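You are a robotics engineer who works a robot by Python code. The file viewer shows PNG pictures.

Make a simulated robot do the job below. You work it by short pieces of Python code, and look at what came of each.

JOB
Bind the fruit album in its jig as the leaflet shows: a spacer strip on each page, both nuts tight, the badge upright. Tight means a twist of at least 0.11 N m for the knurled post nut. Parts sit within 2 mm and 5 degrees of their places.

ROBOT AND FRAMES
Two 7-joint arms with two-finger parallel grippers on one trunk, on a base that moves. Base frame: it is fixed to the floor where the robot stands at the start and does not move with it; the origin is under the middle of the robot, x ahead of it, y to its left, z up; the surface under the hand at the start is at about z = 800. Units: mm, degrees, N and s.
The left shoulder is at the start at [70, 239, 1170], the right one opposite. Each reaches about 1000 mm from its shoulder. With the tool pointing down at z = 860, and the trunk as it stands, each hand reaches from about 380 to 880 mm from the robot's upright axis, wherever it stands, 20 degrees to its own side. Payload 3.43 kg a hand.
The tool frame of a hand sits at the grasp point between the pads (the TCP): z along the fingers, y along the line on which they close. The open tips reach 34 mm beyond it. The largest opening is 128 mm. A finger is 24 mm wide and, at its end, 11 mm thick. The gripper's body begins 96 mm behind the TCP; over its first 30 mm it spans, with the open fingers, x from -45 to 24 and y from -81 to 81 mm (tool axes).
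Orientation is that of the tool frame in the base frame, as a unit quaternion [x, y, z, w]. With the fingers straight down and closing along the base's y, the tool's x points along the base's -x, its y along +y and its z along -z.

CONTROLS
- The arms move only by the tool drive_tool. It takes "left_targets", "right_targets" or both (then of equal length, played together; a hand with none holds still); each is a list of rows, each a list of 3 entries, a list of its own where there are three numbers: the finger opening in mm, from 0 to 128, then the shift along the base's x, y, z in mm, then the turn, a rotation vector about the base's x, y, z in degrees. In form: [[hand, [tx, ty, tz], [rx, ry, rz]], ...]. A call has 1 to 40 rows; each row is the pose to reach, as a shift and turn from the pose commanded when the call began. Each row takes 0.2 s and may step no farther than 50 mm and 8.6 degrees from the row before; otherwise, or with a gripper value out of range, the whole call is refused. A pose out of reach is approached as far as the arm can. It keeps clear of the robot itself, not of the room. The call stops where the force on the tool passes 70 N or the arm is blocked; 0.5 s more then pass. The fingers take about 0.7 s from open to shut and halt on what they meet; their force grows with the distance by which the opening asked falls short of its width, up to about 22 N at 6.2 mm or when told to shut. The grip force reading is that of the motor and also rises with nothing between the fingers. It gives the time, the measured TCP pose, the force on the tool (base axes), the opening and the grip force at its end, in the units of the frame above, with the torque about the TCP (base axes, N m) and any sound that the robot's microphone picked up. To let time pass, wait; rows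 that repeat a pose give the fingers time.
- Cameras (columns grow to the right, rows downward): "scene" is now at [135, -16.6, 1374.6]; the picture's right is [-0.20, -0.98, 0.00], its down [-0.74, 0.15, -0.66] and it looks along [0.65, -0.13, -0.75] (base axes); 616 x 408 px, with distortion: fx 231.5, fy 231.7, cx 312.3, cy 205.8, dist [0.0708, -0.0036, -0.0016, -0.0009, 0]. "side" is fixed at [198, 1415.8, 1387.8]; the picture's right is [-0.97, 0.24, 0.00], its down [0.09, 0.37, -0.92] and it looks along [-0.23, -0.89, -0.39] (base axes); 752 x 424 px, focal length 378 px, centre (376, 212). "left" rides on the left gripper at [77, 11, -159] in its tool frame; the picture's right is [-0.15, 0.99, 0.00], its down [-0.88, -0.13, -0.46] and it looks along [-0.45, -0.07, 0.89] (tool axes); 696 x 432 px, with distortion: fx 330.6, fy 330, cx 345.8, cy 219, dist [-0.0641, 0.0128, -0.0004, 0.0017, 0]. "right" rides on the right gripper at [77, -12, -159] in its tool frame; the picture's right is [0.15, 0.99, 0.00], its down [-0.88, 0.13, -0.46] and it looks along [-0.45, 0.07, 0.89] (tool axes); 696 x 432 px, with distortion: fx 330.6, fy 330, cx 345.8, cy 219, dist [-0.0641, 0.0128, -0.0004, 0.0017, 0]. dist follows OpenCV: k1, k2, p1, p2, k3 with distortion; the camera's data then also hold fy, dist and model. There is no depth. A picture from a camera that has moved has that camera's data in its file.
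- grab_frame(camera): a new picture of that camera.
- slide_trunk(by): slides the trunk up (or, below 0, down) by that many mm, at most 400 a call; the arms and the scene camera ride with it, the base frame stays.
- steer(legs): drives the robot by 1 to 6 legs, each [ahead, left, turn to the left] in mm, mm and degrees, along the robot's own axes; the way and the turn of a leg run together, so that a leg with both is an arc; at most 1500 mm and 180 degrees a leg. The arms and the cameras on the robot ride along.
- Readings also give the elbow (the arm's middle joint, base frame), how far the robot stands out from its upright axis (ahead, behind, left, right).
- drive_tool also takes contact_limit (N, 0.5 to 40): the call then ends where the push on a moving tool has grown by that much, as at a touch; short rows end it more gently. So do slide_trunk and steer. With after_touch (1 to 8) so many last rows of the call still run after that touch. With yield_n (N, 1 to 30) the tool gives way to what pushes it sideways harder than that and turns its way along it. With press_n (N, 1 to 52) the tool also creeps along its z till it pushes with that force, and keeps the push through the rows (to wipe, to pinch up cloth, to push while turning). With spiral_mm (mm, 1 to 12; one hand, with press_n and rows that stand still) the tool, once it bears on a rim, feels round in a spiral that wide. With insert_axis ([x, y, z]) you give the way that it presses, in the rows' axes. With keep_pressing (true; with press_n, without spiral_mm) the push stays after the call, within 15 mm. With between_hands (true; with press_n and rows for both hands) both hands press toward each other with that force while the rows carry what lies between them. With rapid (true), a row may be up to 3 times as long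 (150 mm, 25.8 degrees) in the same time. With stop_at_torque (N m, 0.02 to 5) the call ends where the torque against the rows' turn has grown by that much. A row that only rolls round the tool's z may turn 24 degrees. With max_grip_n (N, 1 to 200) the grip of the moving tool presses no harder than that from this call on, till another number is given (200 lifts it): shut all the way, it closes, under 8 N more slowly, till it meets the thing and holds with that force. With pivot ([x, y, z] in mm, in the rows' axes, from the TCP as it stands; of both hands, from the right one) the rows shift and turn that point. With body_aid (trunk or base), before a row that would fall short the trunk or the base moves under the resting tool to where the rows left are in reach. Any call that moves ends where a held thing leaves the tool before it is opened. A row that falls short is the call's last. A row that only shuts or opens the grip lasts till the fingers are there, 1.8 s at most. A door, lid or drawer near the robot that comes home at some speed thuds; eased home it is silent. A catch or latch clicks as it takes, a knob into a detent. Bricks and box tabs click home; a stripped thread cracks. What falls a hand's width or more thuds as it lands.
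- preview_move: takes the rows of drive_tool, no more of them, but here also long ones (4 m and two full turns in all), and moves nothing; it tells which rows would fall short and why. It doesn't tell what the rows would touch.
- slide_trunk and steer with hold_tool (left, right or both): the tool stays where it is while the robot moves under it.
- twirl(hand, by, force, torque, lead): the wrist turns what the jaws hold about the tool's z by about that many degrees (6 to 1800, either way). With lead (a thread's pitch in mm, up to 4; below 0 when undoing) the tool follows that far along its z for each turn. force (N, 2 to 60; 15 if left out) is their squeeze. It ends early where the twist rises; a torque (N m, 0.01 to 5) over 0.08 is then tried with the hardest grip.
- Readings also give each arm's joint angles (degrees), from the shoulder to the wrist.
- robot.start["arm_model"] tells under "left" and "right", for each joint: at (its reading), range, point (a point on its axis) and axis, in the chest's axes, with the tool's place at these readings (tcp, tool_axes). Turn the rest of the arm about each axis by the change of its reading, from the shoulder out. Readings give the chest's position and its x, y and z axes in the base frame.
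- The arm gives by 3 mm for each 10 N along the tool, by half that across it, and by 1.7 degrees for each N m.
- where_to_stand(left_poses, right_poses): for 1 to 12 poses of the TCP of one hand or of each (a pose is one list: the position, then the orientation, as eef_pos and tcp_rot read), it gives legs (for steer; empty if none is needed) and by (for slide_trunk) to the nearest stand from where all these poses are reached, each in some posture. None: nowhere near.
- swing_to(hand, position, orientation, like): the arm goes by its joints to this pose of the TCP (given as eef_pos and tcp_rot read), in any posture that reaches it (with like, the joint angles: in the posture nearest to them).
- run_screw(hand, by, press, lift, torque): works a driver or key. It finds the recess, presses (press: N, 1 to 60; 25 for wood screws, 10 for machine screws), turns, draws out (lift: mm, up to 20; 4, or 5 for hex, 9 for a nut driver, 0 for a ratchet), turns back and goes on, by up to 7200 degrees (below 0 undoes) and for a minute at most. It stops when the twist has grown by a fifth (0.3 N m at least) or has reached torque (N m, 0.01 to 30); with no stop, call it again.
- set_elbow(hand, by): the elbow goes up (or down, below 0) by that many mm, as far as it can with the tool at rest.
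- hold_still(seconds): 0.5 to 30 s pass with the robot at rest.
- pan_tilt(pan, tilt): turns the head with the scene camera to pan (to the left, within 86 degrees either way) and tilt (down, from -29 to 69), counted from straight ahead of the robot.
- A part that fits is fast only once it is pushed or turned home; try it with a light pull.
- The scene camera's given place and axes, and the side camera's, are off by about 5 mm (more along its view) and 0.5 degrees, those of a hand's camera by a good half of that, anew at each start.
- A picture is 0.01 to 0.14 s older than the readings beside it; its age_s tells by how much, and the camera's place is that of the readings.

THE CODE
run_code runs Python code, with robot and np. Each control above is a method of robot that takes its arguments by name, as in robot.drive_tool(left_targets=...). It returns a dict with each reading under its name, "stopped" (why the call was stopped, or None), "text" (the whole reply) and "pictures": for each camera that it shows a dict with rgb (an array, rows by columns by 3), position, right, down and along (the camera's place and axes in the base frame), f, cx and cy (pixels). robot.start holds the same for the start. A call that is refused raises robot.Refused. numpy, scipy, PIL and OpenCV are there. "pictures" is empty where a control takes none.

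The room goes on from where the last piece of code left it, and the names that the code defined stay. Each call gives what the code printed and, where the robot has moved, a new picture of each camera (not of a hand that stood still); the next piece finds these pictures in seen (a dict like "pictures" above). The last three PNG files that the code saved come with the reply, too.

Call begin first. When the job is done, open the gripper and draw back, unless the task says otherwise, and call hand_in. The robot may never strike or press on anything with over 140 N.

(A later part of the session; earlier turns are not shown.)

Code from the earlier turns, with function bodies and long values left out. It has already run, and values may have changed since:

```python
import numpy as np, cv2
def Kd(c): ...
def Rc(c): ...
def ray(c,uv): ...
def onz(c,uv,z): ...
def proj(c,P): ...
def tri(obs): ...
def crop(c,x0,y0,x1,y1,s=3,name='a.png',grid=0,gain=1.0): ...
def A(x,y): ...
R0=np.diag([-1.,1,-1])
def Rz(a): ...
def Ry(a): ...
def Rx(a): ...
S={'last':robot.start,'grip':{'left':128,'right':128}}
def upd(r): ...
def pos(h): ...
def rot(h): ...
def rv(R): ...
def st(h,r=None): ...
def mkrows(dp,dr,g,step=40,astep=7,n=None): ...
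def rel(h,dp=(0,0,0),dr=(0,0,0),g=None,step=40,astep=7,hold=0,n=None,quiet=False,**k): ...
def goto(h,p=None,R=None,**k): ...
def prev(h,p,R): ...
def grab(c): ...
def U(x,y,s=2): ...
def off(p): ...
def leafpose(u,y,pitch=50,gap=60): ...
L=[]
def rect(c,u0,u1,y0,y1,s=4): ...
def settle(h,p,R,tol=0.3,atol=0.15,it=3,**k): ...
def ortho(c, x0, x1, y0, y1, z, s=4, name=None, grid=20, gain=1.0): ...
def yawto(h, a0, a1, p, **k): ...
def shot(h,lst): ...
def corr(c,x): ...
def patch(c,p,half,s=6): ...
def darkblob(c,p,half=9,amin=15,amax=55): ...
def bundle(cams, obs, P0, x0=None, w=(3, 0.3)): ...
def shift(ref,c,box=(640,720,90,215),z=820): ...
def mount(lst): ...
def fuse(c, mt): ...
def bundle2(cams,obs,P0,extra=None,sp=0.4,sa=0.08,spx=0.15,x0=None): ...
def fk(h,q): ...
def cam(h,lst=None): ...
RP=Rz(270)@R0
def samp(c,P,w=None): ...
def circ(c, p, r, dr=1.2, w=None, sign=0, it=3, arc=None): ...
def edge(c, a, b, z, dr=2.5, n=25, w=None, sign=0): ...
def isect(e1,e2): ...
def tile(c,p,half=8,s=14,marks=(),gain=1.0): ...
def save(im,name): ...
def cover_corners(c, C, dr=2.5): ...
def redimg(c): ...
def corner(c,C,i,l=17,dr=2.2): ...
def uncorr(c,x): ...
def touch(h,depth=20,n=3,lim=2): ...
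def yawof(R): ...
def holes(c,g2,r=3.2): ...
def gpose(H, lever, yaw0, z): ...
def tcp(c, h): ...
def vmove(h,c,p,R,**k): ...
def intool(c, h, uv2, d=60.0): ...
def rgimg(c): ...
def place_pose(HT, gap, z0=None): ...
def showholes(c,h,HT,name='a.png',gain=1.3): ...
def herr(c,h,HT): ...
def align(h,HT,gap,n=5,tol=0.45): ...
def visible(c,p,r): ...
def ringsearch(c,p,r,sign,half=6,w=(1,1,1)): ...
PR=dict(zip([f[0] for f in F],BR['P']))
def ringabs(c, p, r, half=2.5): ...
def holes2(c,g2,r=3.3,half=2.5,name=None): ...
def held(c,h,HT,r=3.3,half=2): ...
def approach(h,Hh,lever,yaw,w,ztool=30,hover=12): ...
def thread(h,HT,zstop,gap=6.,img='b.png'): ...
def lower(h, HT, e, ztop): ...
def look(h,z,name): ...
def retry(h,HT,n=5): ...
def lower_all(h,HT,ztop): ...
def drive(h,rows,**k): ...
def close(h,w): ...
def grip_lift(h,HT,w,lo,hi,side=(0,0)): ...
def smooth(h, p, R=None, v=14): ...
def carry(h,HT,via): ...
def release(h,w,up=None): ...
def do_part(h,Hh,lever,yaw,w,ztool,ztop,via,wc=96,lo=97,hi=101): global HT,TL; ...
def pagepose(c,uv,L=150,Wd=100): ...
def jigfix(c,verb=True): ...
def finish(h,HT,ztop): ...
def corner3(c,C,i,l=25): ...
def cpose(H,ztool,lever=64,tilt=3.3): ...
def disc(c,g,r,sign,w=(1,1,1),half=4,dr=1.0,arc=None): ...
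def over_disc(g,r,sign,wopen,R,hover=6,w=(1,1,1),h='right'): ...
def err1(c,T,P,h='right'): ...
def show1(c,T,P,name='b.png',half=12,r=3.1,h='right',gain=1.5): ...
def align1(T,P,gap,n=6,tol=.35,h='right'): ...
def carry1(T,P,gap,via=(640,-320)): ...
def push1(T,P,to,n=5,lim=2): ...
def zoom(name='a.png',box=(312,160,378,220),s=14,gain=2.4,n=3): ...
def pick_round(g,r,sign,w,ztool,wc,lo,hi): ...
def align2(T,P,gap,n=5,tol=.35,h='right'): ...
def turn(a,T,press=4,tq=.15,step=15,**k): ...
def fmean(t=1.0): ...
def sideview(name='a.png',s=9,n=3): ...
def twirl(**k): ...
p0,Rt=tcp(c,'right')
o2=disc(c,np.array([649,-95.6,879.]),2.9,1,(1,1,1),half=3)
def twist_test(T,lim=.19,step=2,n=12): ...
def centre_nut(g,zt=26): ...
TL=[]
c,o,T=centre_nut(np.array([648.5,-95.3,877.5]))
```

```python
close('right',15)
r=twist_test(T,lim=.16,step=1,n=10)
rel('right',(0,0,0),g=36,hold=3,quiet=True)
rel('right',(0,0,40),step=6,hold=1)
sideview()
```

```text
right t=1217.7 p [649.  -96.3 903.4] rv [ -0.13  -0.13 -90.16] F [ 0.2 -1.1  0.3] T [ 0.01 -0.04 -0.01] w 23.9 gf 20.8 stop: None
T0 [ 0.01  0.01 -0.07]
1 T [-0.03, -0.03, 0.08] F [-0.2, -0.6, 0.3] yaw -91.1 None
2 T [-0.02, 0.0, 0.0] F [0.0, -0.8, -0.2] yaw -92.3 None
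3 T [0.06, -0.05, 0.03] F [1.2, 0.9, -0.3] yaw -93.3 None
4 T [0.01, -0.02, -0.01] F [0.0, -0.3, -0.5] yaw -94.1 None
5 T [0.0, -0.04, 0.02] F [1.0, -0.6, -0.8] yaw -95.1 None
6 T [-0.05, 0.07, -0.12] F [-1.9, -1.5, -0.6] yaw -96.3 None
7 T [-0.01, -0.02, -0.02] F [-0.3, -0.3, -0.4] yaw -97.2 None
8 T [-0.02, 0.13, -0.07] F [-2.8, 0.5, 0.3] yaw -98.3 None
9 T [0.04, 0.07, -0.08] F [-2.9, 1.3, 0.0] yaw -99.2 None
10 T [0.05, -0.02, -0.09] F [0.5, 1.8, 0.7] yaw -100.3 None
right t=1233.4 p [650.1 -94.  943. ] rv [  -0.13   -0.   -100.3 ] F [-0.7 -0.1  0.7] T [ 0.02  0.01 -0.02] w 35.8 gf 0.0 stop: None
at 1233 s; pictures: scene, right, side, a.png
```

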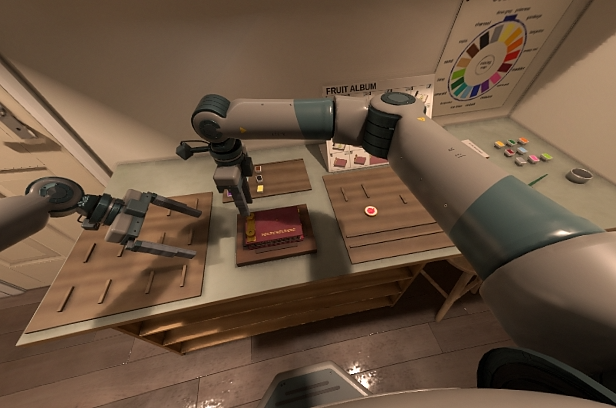

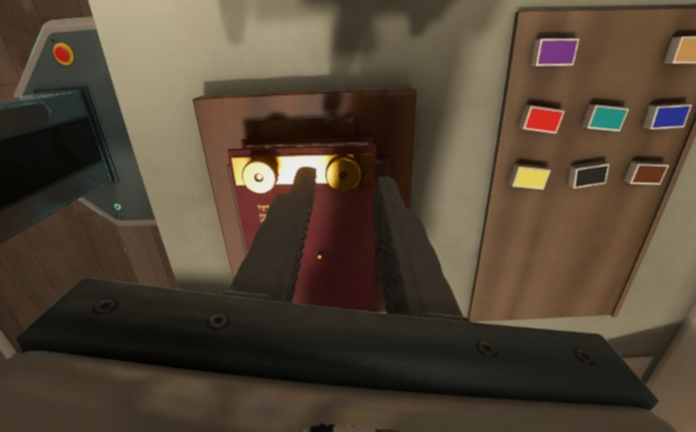

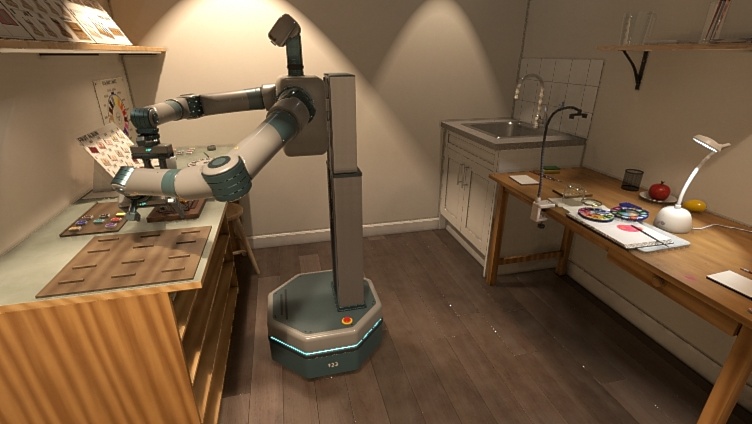

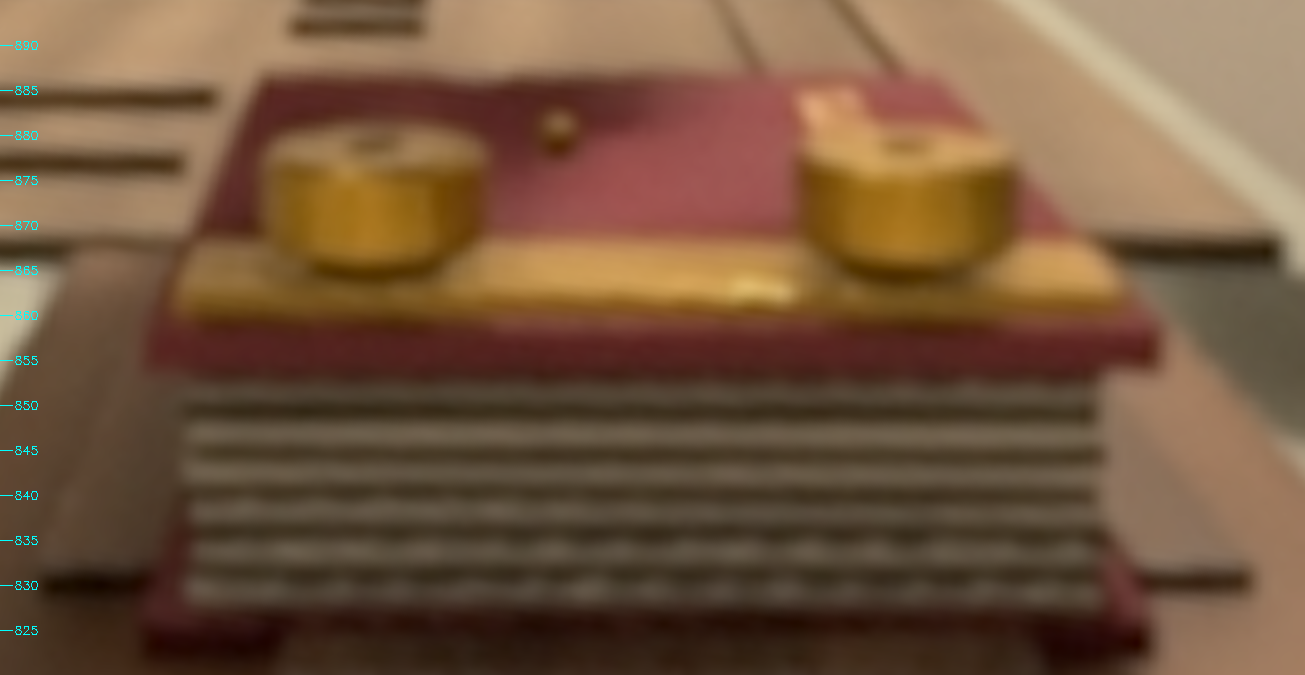

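```python
TL=[]
smooth('right',[648.5,-95.6,925],RP)
c,o,T=centre_nut(np.array([648.0,-96.2,877.5]))
close('right',15)
fmean()
def slow_turn(T,a,step=2,tq=.15):
    g=float(S['grip']['right']);n=int(np.ceil(abs(a)/step));pv=rot('right')@np.array([T[0],T[1],0])
    rows=[[g,[0,0,0],[0,0,a*i/n]] for i in range(1,n+1)]
    r=upd(robot.drive_tool(right_targets=rows,pivot=[float(v) for v in pv],stop_at_torque=tq))
    print([l for l in r['text'].split('\n') if not l.startswith(('left_','right_','trunk','robot x','stands','chest','head','time_s'))]);st('right');return r
r=slow_turn(T,-30)
fmean()
sideview()
```

```text
nut [647.78 -95.62 877.5 ] in tool [ 1.41  0.2  45.69] (np.float64(3.340600373742925), 0.13440209091408126)
nut [647.87 -95.85 877.5 ] in tool [-1.62  0.58 27.01] (np.float64(3.3525955145969384), 0.11276914510659047)
nut [647.51 -95.44 877.5 ] in tool [ 0.12  0.42 26.21] (np.float64(3.2713621344653228), 0.13641939159025132)
right t=1239.6 p [648.1 -96.2 904.8] rv [  0.13   0.13 -90.32] F [1.  1.3 0.3] T [ 0.04 -0.05 -0.03] w 23.7 gf 20.7 stop: None
right t=1240.6 p [648.1 -96.1 904.8] rv [ -0.     0.13 -90.32] F [-0.1 -0.4  0.3] T [ 0.03  0.01 -0.04] w 23.7 gf 20.7 stop: None
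["right joints allow a turn about the tool's z of: [180.0, -170.0]", 'stopped in row 9 (right hand): the torque grew by the amount asked; the commanded pose is now the measured one']
right t=1242.8 p [648.2 -96.2 904.8] rv [  -0.13    0.13 -103.81] F [0.4 0.5 0.3] T [ 0.01 -0.02 -0.14] w 22.7 gf 18.5 stop: stopped in row 9 (right hand): the torque grew by the amount asked; the commanded pose is now the measured one
right t=1243.8 p [648.  -96.2 904.8] rv [  -0.13    0.13 -103.49] F [0.  0.2 1.1] T [-0.02 -0.03 -0.14] w 22.6 gf 17.9 stop: None
at 1244 s; pictures: scene, right, side, a.png
```

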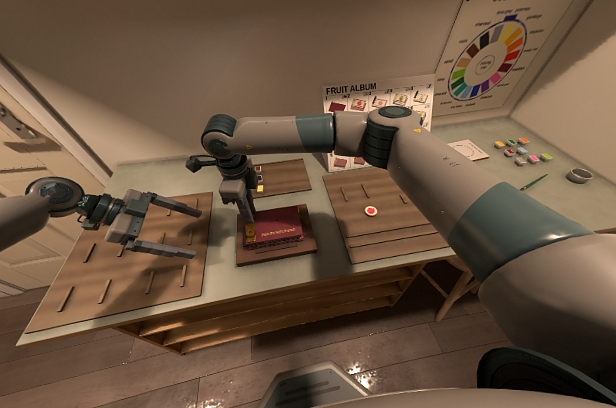

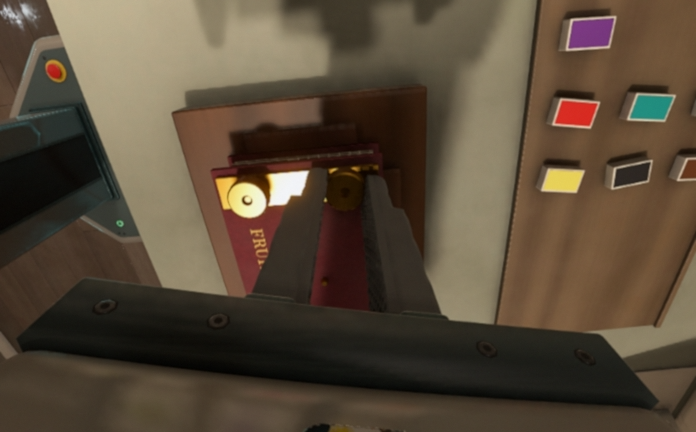

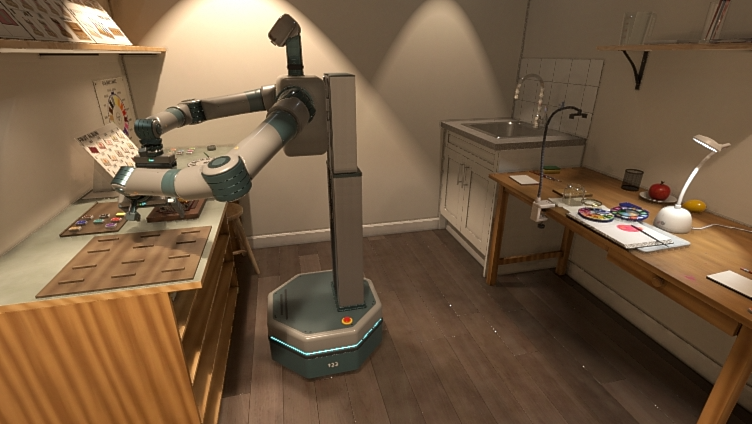

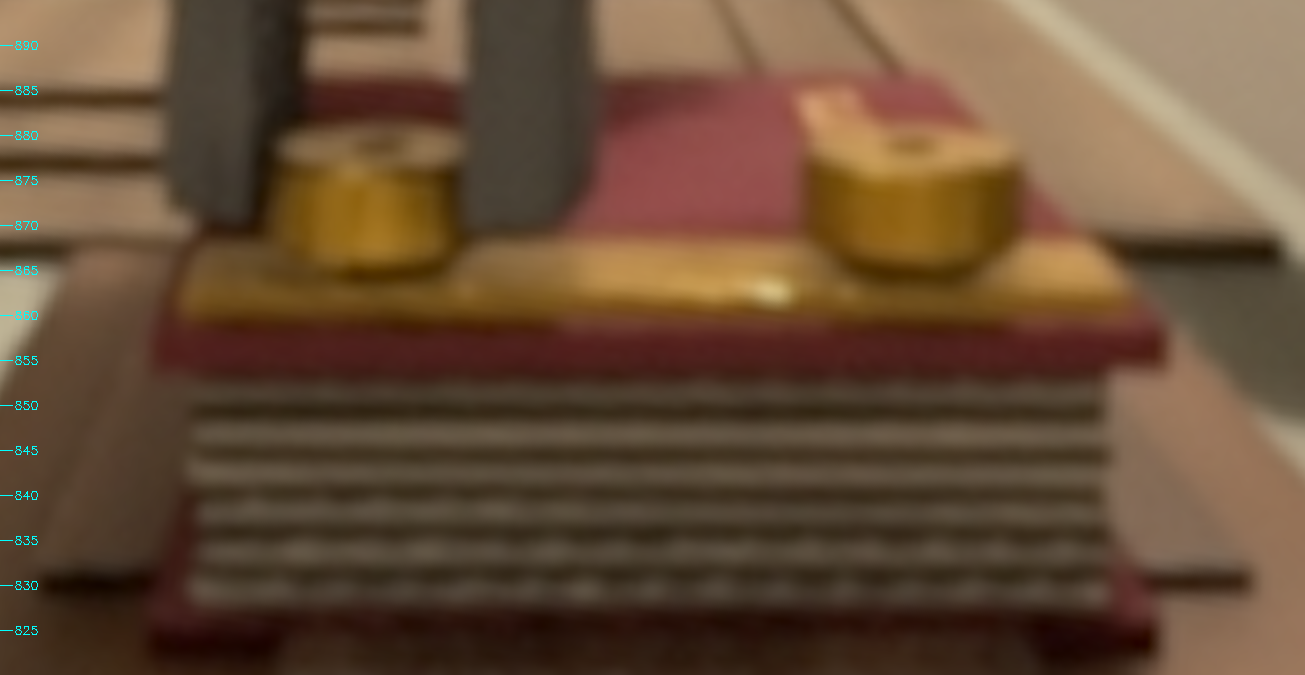

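```python
def twist_test(T,lim=.19,step=2,n=12):
    g=float(S['grip']['right'])
    for k in range(n):
        pv=rot('right')@np.array([T[0],T[1],0])
        r=upd(robot.drive_tool(right_targets=[[g,[0,0,0],[0,0,-step/2]]]+[[g,[0,0,0],[0,0,-step]]]*4,pivot=[float(v) for v in pv]))
        for l in r['text'].split('\n'):
            if any(w in l.lower() for w in ('sound','heard','thud','click','crack','microphone')): print('   SOUND:',l)
        print((k+1)*step,'T',r['right_torque'],'F',r['right_force'],'w',r['right_grip_width'],r['right_gripper_force'],'yaw %.1f'%rv(rot('right')@R0.T)[2],r['stopped'])
        if r['right_torque'][2]>=lim: break
    return r
r=twist_test(T,lim=.17,step=1,n=10)
fmean(2)
```

```text
1 T [0.01, -0.01, 0.16] F [0.0, 0.6, 0.3] w 22.6 17.7 yaw -104.3 None
2 T [-0.01, -0.02, 0.2] F [-0.9, 0.2, 1.5] w 22.6 18.0 yaw -104.9 None
right t=1248.0 p [647.6 -97.2 905. ] rv [  -0.26   -0.   -104.86] F [ 1.4 -0.7  0.5] T [-0.01 -0.06  0.17] w 22.6 gf 17.8 stop: None
at 1248 s; pictures: scene, side
```

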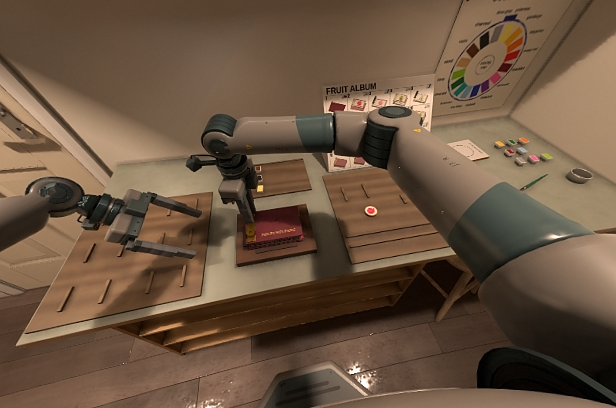

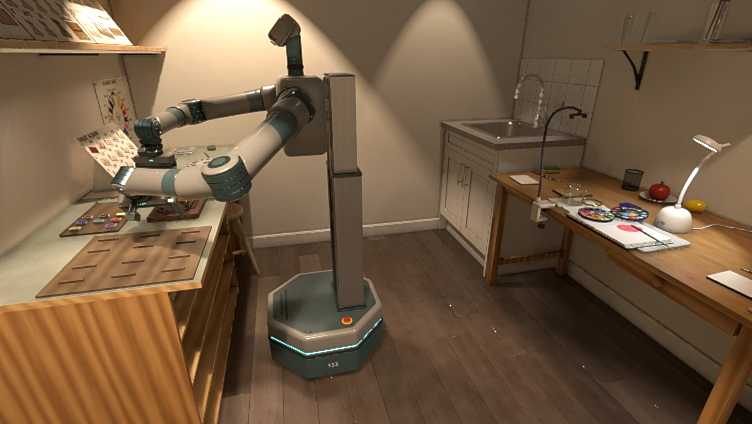

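```python
rel('right',(0,0,0),g=36,hold=3,quiet=True)
rel('right',(0,0,40),step=6,hold=1,quiet=True)
smooth('right',[626,-171,935],RP)
rel('right',(0,0,0),g=60,hold=3,quiet=True)
c=jigfix(cam('right'));CS1=c
ortho(c,550,690,-250,-60,861.7,5,'b.png',10,1.3)
save(tile(c,np.array([626.2,-171.7,863]),10,30,[],1.4),'c.png')
sideview()
```

```text
jig dx -1.65 dy 0.00 n 0 scat [0.05, 0.1]
at 1255 s; pictures: scene, right, side, b.png, c.png, a.png
```

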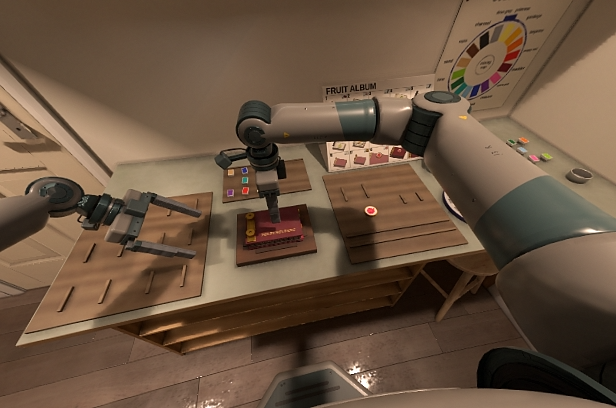

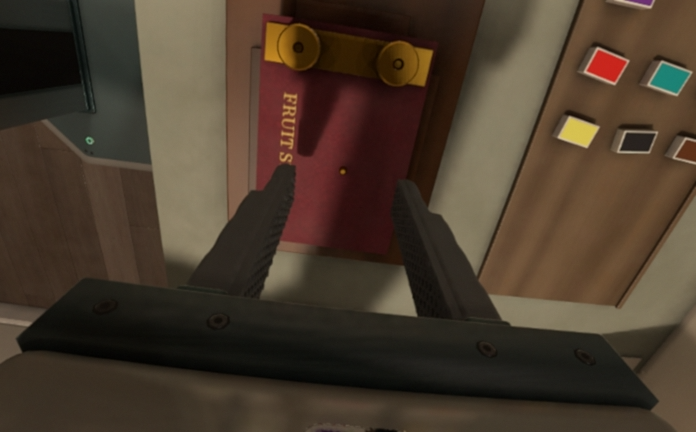

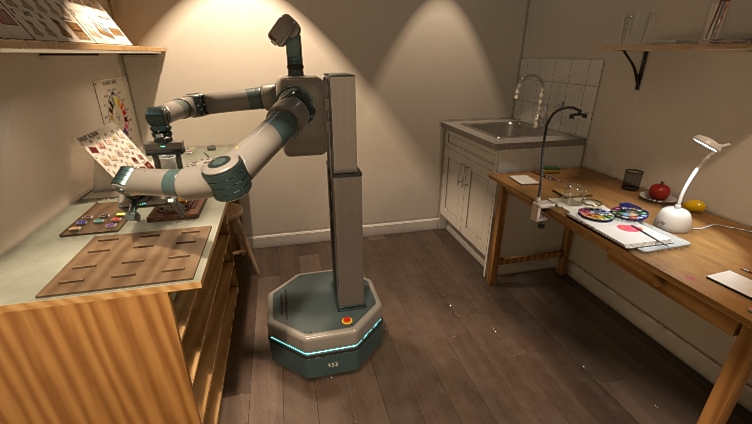

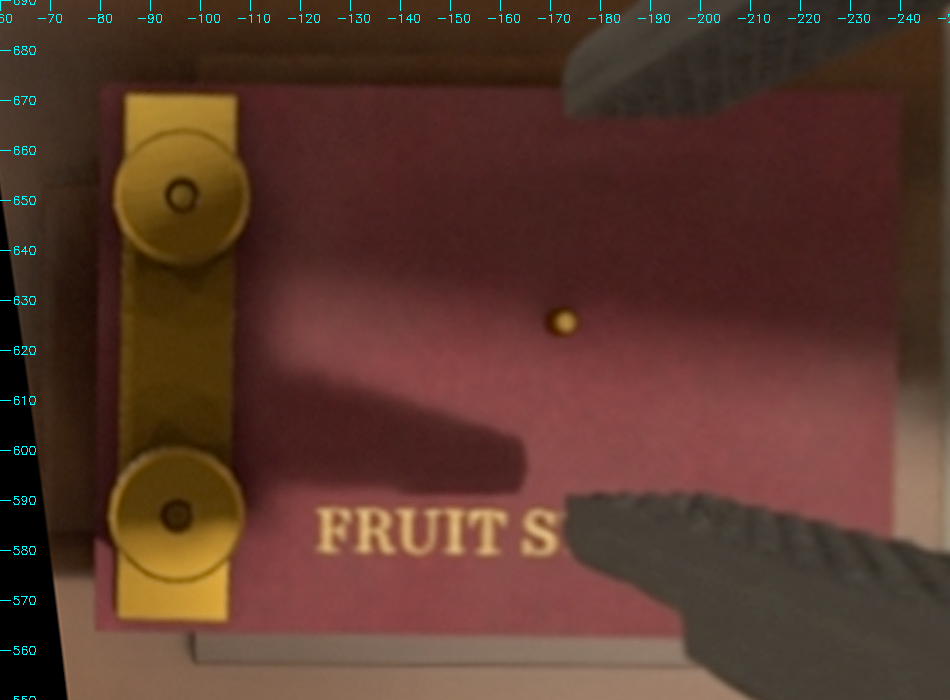

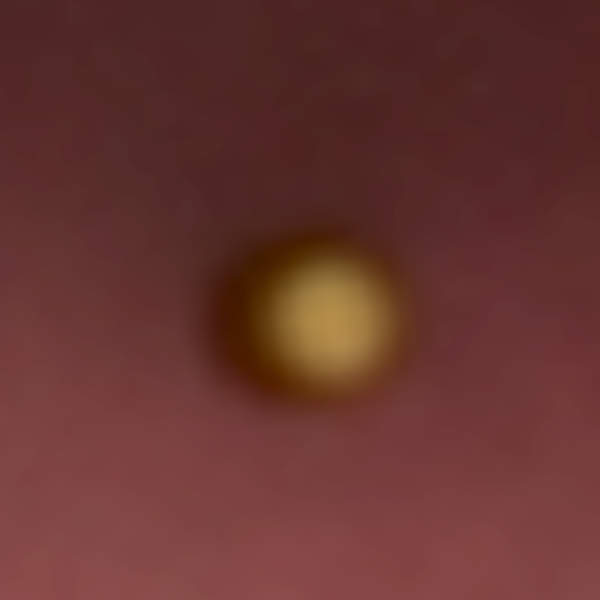

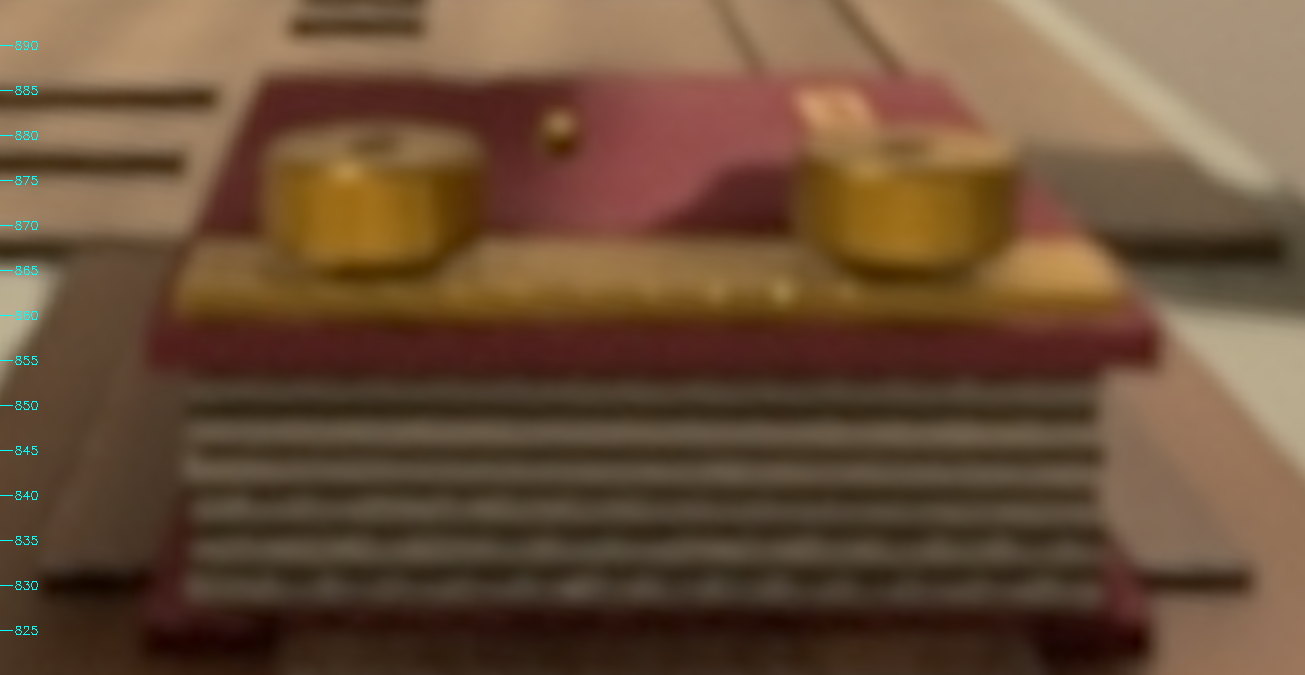

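```python
import os,glob
print(sorted(glob.glob('*.png')))
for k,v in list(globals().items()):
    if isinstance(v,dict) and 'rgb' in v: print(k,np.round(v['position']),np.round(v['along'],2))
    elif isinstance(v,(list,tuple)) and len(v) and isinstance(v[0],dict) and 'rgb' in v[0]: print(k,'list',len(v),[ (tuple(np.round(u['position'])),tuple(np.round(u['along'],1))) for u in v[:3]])
print(PR)
```

```text
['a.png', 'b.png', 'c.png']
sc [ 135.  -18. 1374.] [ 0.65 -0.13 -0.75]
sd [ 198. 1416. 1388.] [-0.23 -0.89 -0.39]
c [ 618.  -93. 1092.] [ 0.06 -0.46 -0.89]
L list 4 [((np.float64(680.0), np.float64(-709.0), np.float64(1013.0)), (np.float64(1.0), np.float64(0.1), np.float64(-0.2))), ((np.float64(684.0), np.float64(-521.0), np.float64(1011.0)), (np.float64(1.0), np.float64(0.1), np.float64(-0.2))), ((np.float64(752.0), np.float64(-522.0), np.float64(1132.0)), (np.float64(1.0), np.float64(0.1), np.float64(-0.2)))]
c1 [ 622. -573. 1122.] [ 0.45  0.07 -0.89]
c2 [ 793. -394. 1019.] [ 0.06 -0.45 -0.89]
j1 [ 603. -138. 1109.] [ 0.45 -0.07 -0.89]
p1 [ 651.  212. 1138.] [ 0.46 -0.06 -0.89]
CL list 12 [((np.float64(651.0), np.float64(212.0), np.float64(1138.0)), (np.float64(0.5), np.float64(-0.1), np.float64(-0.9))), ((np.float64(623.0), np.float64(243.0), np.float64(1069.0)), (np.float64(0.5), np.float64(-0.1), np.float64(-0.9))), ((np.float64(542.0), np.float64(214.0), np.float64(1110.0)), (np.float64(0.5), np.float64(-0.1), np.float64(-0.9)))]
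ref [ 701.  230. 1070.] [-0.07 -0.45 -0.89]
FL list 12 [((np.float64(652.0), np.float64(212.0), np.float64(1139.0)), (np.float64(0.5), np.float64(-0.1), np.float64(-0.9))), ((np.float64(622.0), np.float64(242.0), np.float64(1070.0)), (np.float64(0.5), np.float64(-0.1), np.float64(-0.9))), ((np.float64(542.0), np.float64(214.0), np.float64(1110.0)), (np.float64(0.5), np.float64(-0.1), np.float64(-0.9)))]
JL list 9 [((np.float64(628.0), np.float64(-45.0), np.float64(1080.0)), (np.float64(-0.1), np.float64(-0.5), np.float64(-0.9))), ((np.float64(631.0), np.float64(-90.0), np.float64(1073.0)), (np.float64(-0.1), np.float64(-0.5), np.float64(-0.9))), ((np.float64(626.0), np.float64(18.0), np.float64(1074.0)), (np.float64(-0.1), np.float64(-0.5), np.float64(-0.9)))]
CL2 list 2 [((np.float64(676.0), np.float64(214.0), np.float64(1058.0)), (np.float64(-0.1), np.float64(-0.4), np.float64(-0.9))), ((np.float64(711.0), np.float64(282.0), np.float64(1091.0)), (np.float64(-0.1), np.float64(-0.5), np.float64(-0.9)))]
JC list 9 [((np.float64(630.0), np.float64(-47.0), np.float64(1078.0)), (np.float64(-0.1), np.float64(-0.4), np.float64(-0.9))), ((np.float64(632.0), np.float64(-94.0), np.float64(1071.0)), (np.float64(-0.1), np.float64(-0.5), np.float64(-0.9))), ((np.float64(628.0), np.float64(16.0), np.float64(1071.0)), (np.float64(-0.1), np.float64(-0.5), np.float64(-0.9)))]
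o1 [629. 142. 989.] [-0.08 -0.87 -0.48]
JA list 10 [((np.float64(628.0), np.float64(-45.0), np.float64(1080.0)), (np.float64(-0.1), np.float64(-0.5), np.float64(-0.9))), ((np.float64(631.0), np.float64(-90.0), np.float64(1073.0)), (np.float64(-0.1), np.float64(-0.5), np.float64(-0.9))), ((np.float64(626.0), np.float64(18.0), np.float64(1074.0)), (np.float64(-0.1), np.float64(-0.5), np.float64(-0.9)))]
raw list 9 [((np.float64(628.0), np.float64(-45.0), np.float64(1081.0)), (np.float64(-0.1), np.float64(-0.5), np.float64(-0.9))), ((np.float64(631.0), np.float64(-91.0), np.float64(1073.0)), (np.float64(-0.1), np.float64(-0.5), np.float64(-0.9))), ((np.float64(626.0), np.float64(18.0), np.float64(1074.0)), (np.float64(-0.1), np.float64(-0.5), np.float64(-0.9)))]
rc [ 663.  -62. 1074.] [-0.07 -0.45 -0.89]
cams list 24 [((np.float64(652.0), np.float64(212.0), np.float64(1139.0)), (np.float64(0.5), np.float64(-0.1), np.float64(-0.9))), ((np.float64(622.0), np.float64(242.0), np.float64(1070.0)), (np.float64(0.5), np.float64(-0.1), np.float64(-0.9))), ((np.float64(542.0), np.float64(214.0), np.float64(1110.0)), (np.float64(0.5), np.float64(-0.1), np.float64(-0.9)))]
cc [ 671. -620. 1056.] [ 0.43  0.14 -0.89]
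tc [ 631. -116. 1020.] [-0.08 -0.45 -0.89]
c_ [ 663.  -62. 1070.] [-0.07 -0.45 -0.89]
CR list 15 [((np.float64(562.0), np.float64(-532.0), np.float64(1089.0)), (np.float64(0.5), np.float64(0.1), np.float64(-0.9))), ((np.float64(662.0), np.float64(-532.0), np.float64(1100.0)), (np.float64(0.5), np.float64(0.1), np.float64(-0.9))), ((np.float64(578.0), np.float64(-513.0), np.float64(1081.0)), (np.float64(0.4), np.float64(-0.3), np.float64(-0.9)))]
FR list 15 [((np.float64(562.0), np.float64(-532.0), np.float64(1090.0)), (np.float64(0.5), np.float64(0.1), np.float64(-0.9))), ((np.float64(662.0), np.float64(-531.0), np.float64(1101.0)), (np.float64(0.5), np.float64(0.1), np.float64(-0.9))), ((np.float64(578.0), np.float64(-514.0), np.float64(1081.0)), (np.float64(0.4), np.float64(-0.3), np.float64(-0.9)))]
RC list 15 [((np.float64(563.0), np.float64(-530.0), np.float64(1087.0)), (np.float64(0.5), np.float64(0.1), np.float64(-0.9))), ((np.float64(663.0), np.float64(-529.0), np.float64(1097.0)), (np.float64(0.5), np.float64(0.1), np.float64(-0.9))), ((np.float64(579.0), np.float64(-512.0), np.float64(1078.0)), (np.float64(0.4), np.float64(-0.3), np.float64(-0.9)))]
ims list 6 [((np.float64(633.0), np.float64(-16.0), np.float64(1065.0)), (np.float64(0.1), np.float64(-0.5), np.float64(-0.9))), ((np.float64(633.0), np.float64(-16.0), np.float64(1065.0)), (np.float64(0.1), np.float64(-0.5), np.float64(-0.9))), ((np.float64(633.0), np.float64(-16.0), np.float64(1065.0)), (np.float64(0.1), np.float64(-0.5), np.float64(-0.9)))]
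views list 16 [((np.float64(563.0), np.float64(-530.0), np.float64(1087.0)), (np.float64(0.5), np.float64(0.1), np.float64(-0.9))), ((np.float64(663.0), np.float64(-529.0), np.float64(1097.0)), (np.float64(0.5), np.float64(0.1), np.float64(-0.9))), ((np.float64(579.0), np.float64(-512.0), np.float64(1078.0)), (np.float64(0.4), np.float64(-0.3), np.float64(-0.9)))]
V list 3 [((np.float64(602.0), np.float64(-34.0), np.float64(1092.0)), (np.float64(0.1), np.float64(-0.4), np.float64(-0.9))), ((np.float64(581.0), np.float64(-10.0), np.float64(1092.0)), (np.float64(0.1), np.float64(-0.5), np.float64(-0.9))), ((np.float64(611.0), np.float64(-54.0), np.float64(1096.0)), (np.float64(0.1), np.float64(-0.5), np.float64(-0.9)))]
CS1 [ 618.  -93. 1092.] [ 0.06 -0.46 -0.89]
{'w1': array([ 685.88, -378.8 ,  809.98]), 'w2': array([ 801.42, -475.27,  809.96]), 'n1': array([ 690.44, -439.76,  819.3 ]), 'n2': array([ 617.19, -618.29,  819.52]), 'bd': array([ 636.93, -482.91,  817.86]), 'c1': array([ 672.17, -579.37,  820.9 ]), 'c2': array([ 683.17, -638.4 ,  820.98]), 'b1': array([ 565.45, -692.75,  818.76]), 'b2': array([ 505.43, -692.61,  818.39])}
at 1255 s; pictures: none, as the robot has not moved
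```

```python
ims_=[cv2.resize(u['rgb'],None,fx=1.0,fy=1.0) for u in L]
save(np.vstack([np.hstack(ims_[:2]),np.hstack(ims_[2:4])]),'a.png')
```

```text
at 1255 s; pictures: a.png
```

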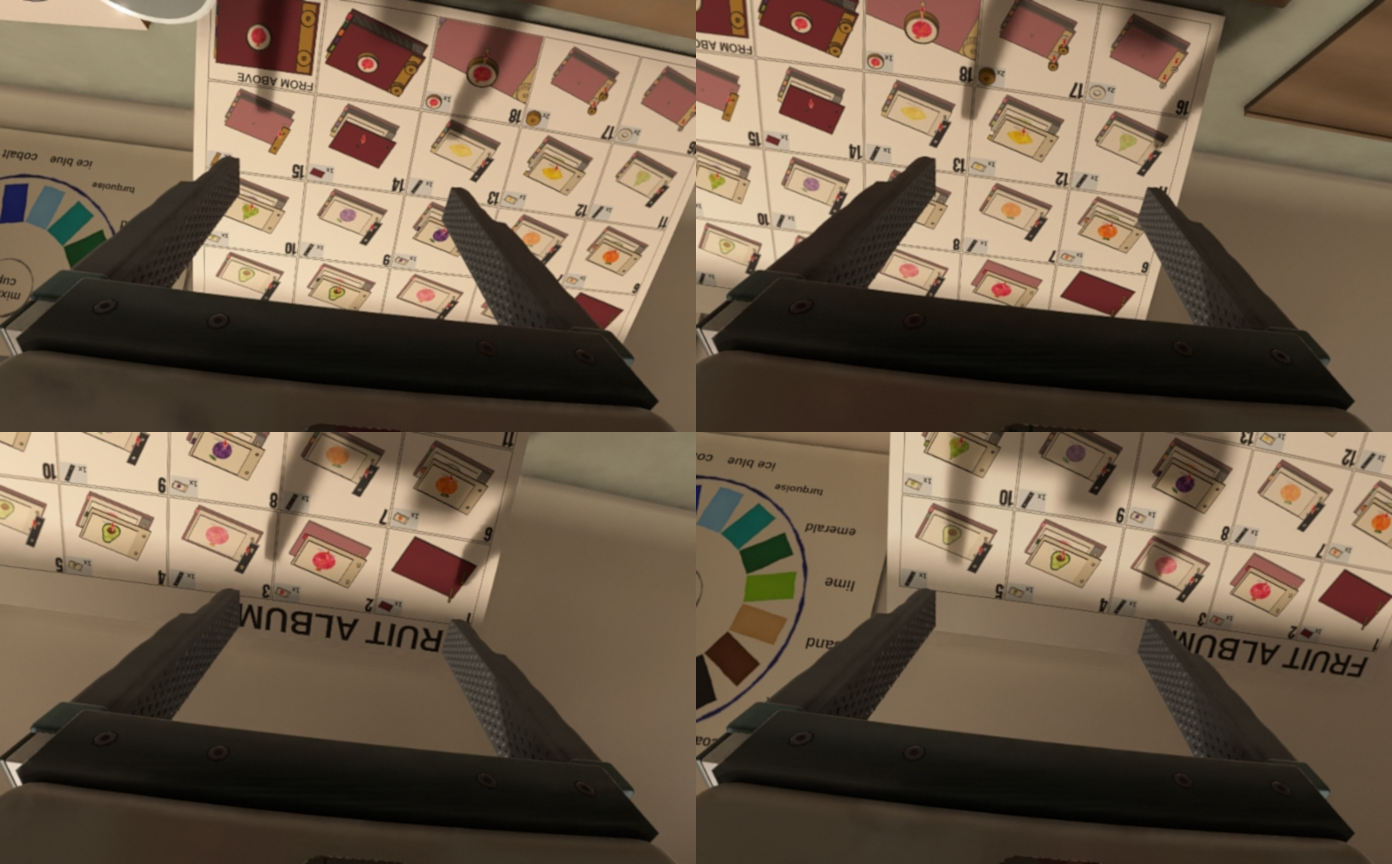

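```python
im=L[0]['rgb'][0:135,195:560][::-1,::-1]
save(cv2.resize(im,None,fx=4,fy=4,interpolation=cv2.INTER_CUBIC),'a.png')
# second look at the stud from a nearer place, for its height
smooth('right',[626,-150,915],RP)
CS2=jigfix(cam('right'))
smooth('right',[626,-215,915],RP)
CS3=jigfix(cam('right'))
save(np.hstack([tile(u,np.array([625.7,-171.3,861.7]),10,20,[],1.4) for u in (CS1,CS2,CS3)]),'b.png')
smooth('right',[630,-330,940],RP,18)
smooth('right',[637,-483,900],Rz(-90)@R0,18)
c=cam('right');CB1=c
ortho(c,607,667,-513,-453,817.9,12,'c.png',10,1.0)
```

```text
jig dx -1.52 dy -0.15 n 30 scat [0.05, 0.08, 0.08]
  jig dx -1.64 dy 0.00 n 0 scat [0.02, 0.43]
at 1264 s; pictures: scene, right, side, a.png, b.png, c.png
```

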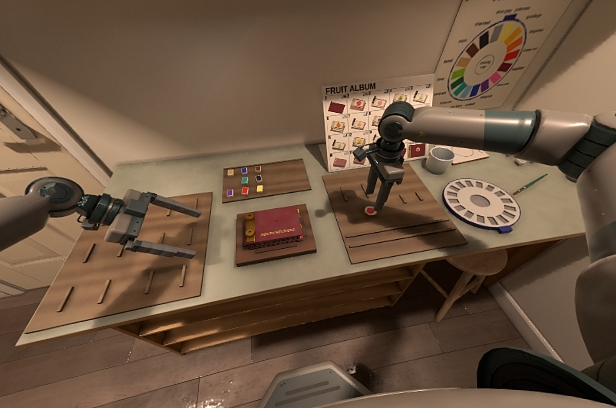

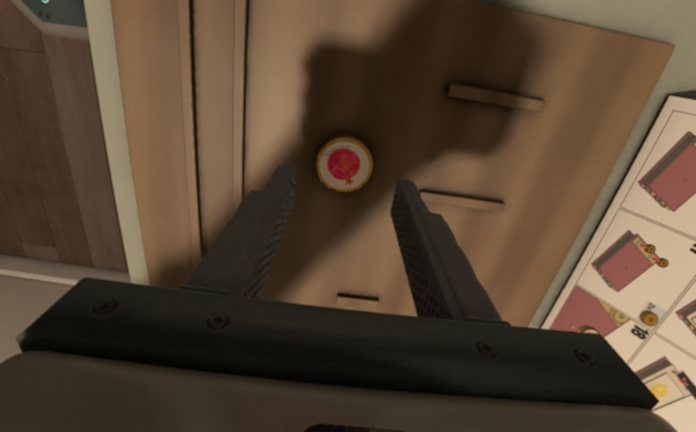

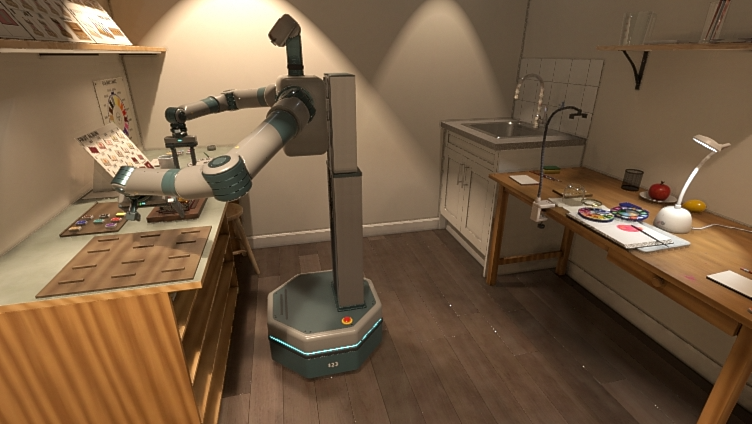

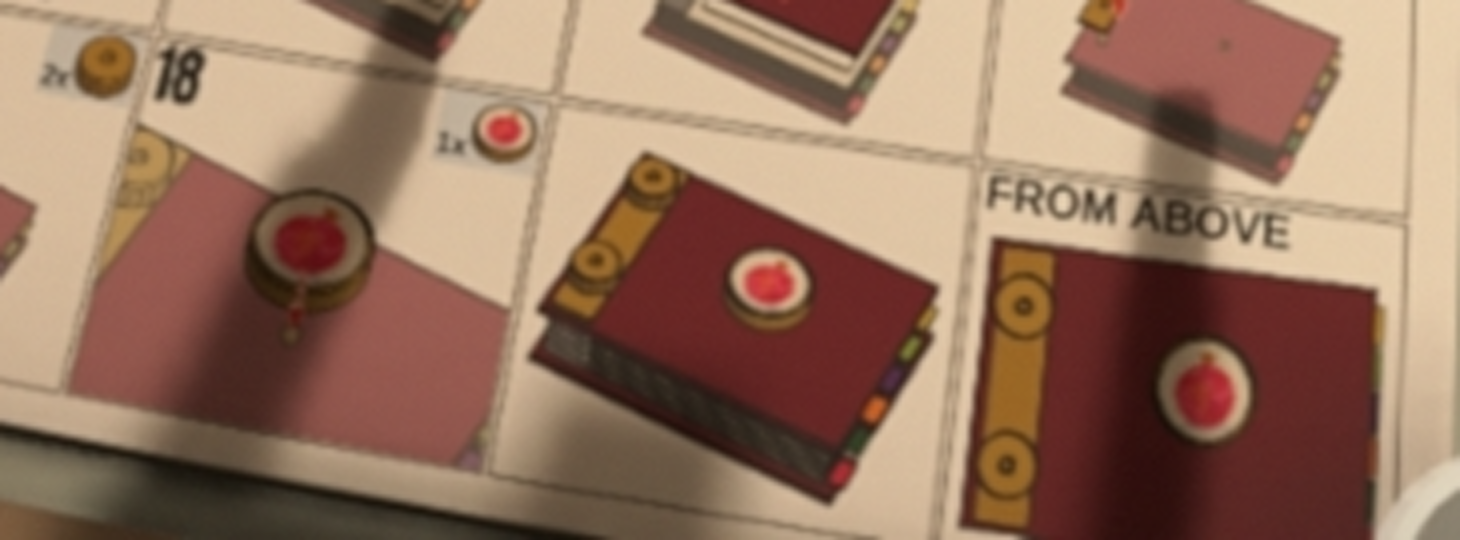

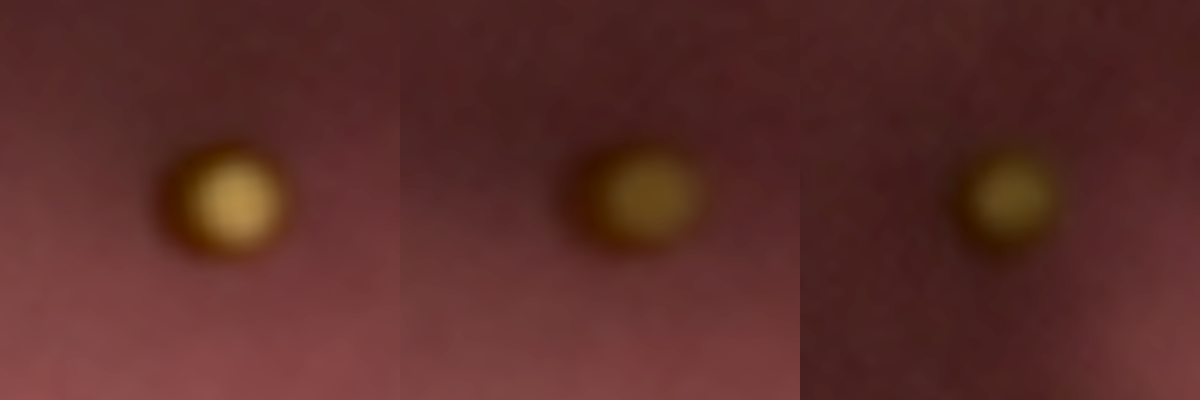

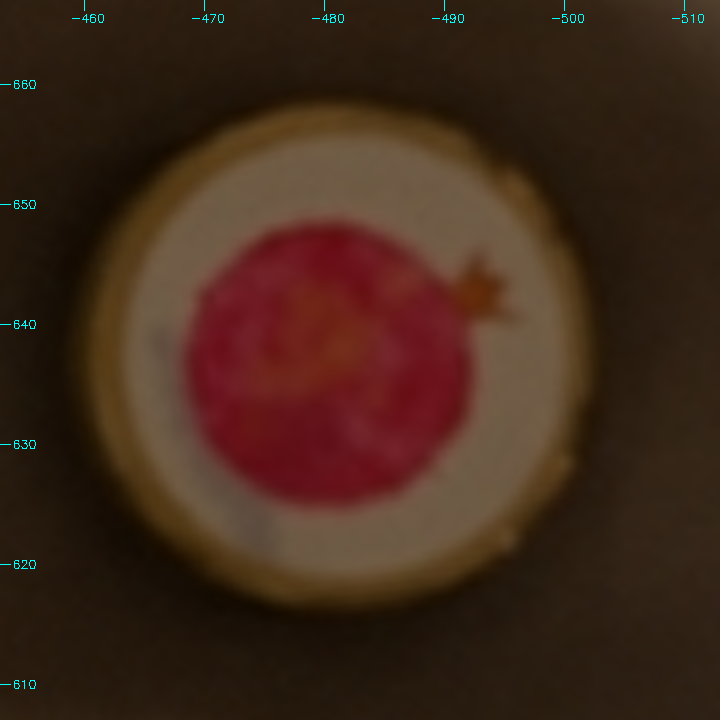

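```python
def crown(c,q,name=None,s=12):
    # angle of the crown seen from the face centre q, plus body centre and the drawn shadow
    H=24;im=ortho(c,q[0]-H,q[0]+H,q[1]-H,q[1]+H,q[2],s,None,0).astype(np.float32)
    n=im.shape[0];X,Y=np.meshgrid(H-(np.arange(n)+.5)/s,H-(np.arange(n)+.5)/s,indexing='ij');Rr=np.hypot(X,Y);A=np.degrees(np.arctan2(Y,X))
    red=(im[...,0]-im[...,2])/(im[...,0]+im[...,2]+1);base=np.median(red[(Rr>14.5)&(Rr<16.5)])
    top=np.percentile(red[Rr<9],50);m=np.clip((red-base)/(top-base)*2-.5,0,1)
    w=m*(Rr<16.5);bx,by=(w*X).sum()/w.sum(),(w*Y).sum()/w.sum()
    wc=m*(np.hypot(X-bx,Y-by)>13.0)*(Rr<16.3)
    # keep the biggest blob
    k,lab=cv2.connectedComponents((wc>.3).astype(np.uint8));b=max(range(1,k),key=lambda i:(lab==i).sum());wc=wc*(lab==b)
    cx,cy=(wc*X).sum()/wc.sum(),(wc*Y).sum()/wc.sum()
    a1=np.degrees(np.arctan2(cy,cx));a2=np.degrees(np.arctan2(cy-by,cx-bx))
    if name:
        o=(255*np.clip(im/im.max(),0,1)**.8).astype(np.uint8).copy();P=lambda x,y:(int((H-y)*s),int((H-x)*s))
        cv2.line(o,P(-22*np.cos(np.radians(a2))+bx,-22*np.sin(np.radians(a2))+by),P(22*np.cos(np.radians(a2))+bx,22*np.sin(np.radians(a2))+by),(0,255,255),1)
        cv2.circle(o,P(0,0),int(18.3*s),(0,255,0),1);save(o,name)
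    return a1,a2,(bx,by)
TL=[]
o=disc(CB1,np.array([637.4,-481.7,817.9]),18.3,-1,(0,0,1),half=3);print(o,crown(CB1,o[0],'a.png'))
RB=Rz(-155)@R0
smooth('right',[637,-483,900],RB)
c,o=over_disc(o[0],18.3,-1,56,RB,hover=6,w=(0,0,1))
print(o,crown(c,o[0],'c.png'),S['last']['right_joint angles'])
save(np.hstack(TL),'b.png')
```

```text
(array([ 637.32, -481.8 ,  817.9 ]), np.float64(18.47674407900575), 0.15096453370289142) (np.float64(-64.88719726380675), np.float64(-64.28257915084563), (np.float64(-0.5782139185358818), np.float64(0.88500320140739)))
off [-1.51  1.04  5.15] r 18.50 fit 0.11
off [ 0.98 -0.3   0.71] r 18.47 fit 0.09
off [-0.21  0.61  0.24] r 18.52 fit 0.08
off [-0.34  0.06 -0.61] r 18.56 fit 0.09
(array([ 637.33, -482.31,  817.9 ]), np.float64(18.557418218622303), 0.08834440936001574) (np.float64(-64.88803142967), np.float64(-64.4090824132337), (np.float64(-0.5296869835747409), np.float64(0.8533896457420631))) [75.4, 50.7, -88.5, 105.0, -102.0, 82.7, 29.6]
at 1274 s; pictures: scene, right, side, a.png, c.png, b.png
```

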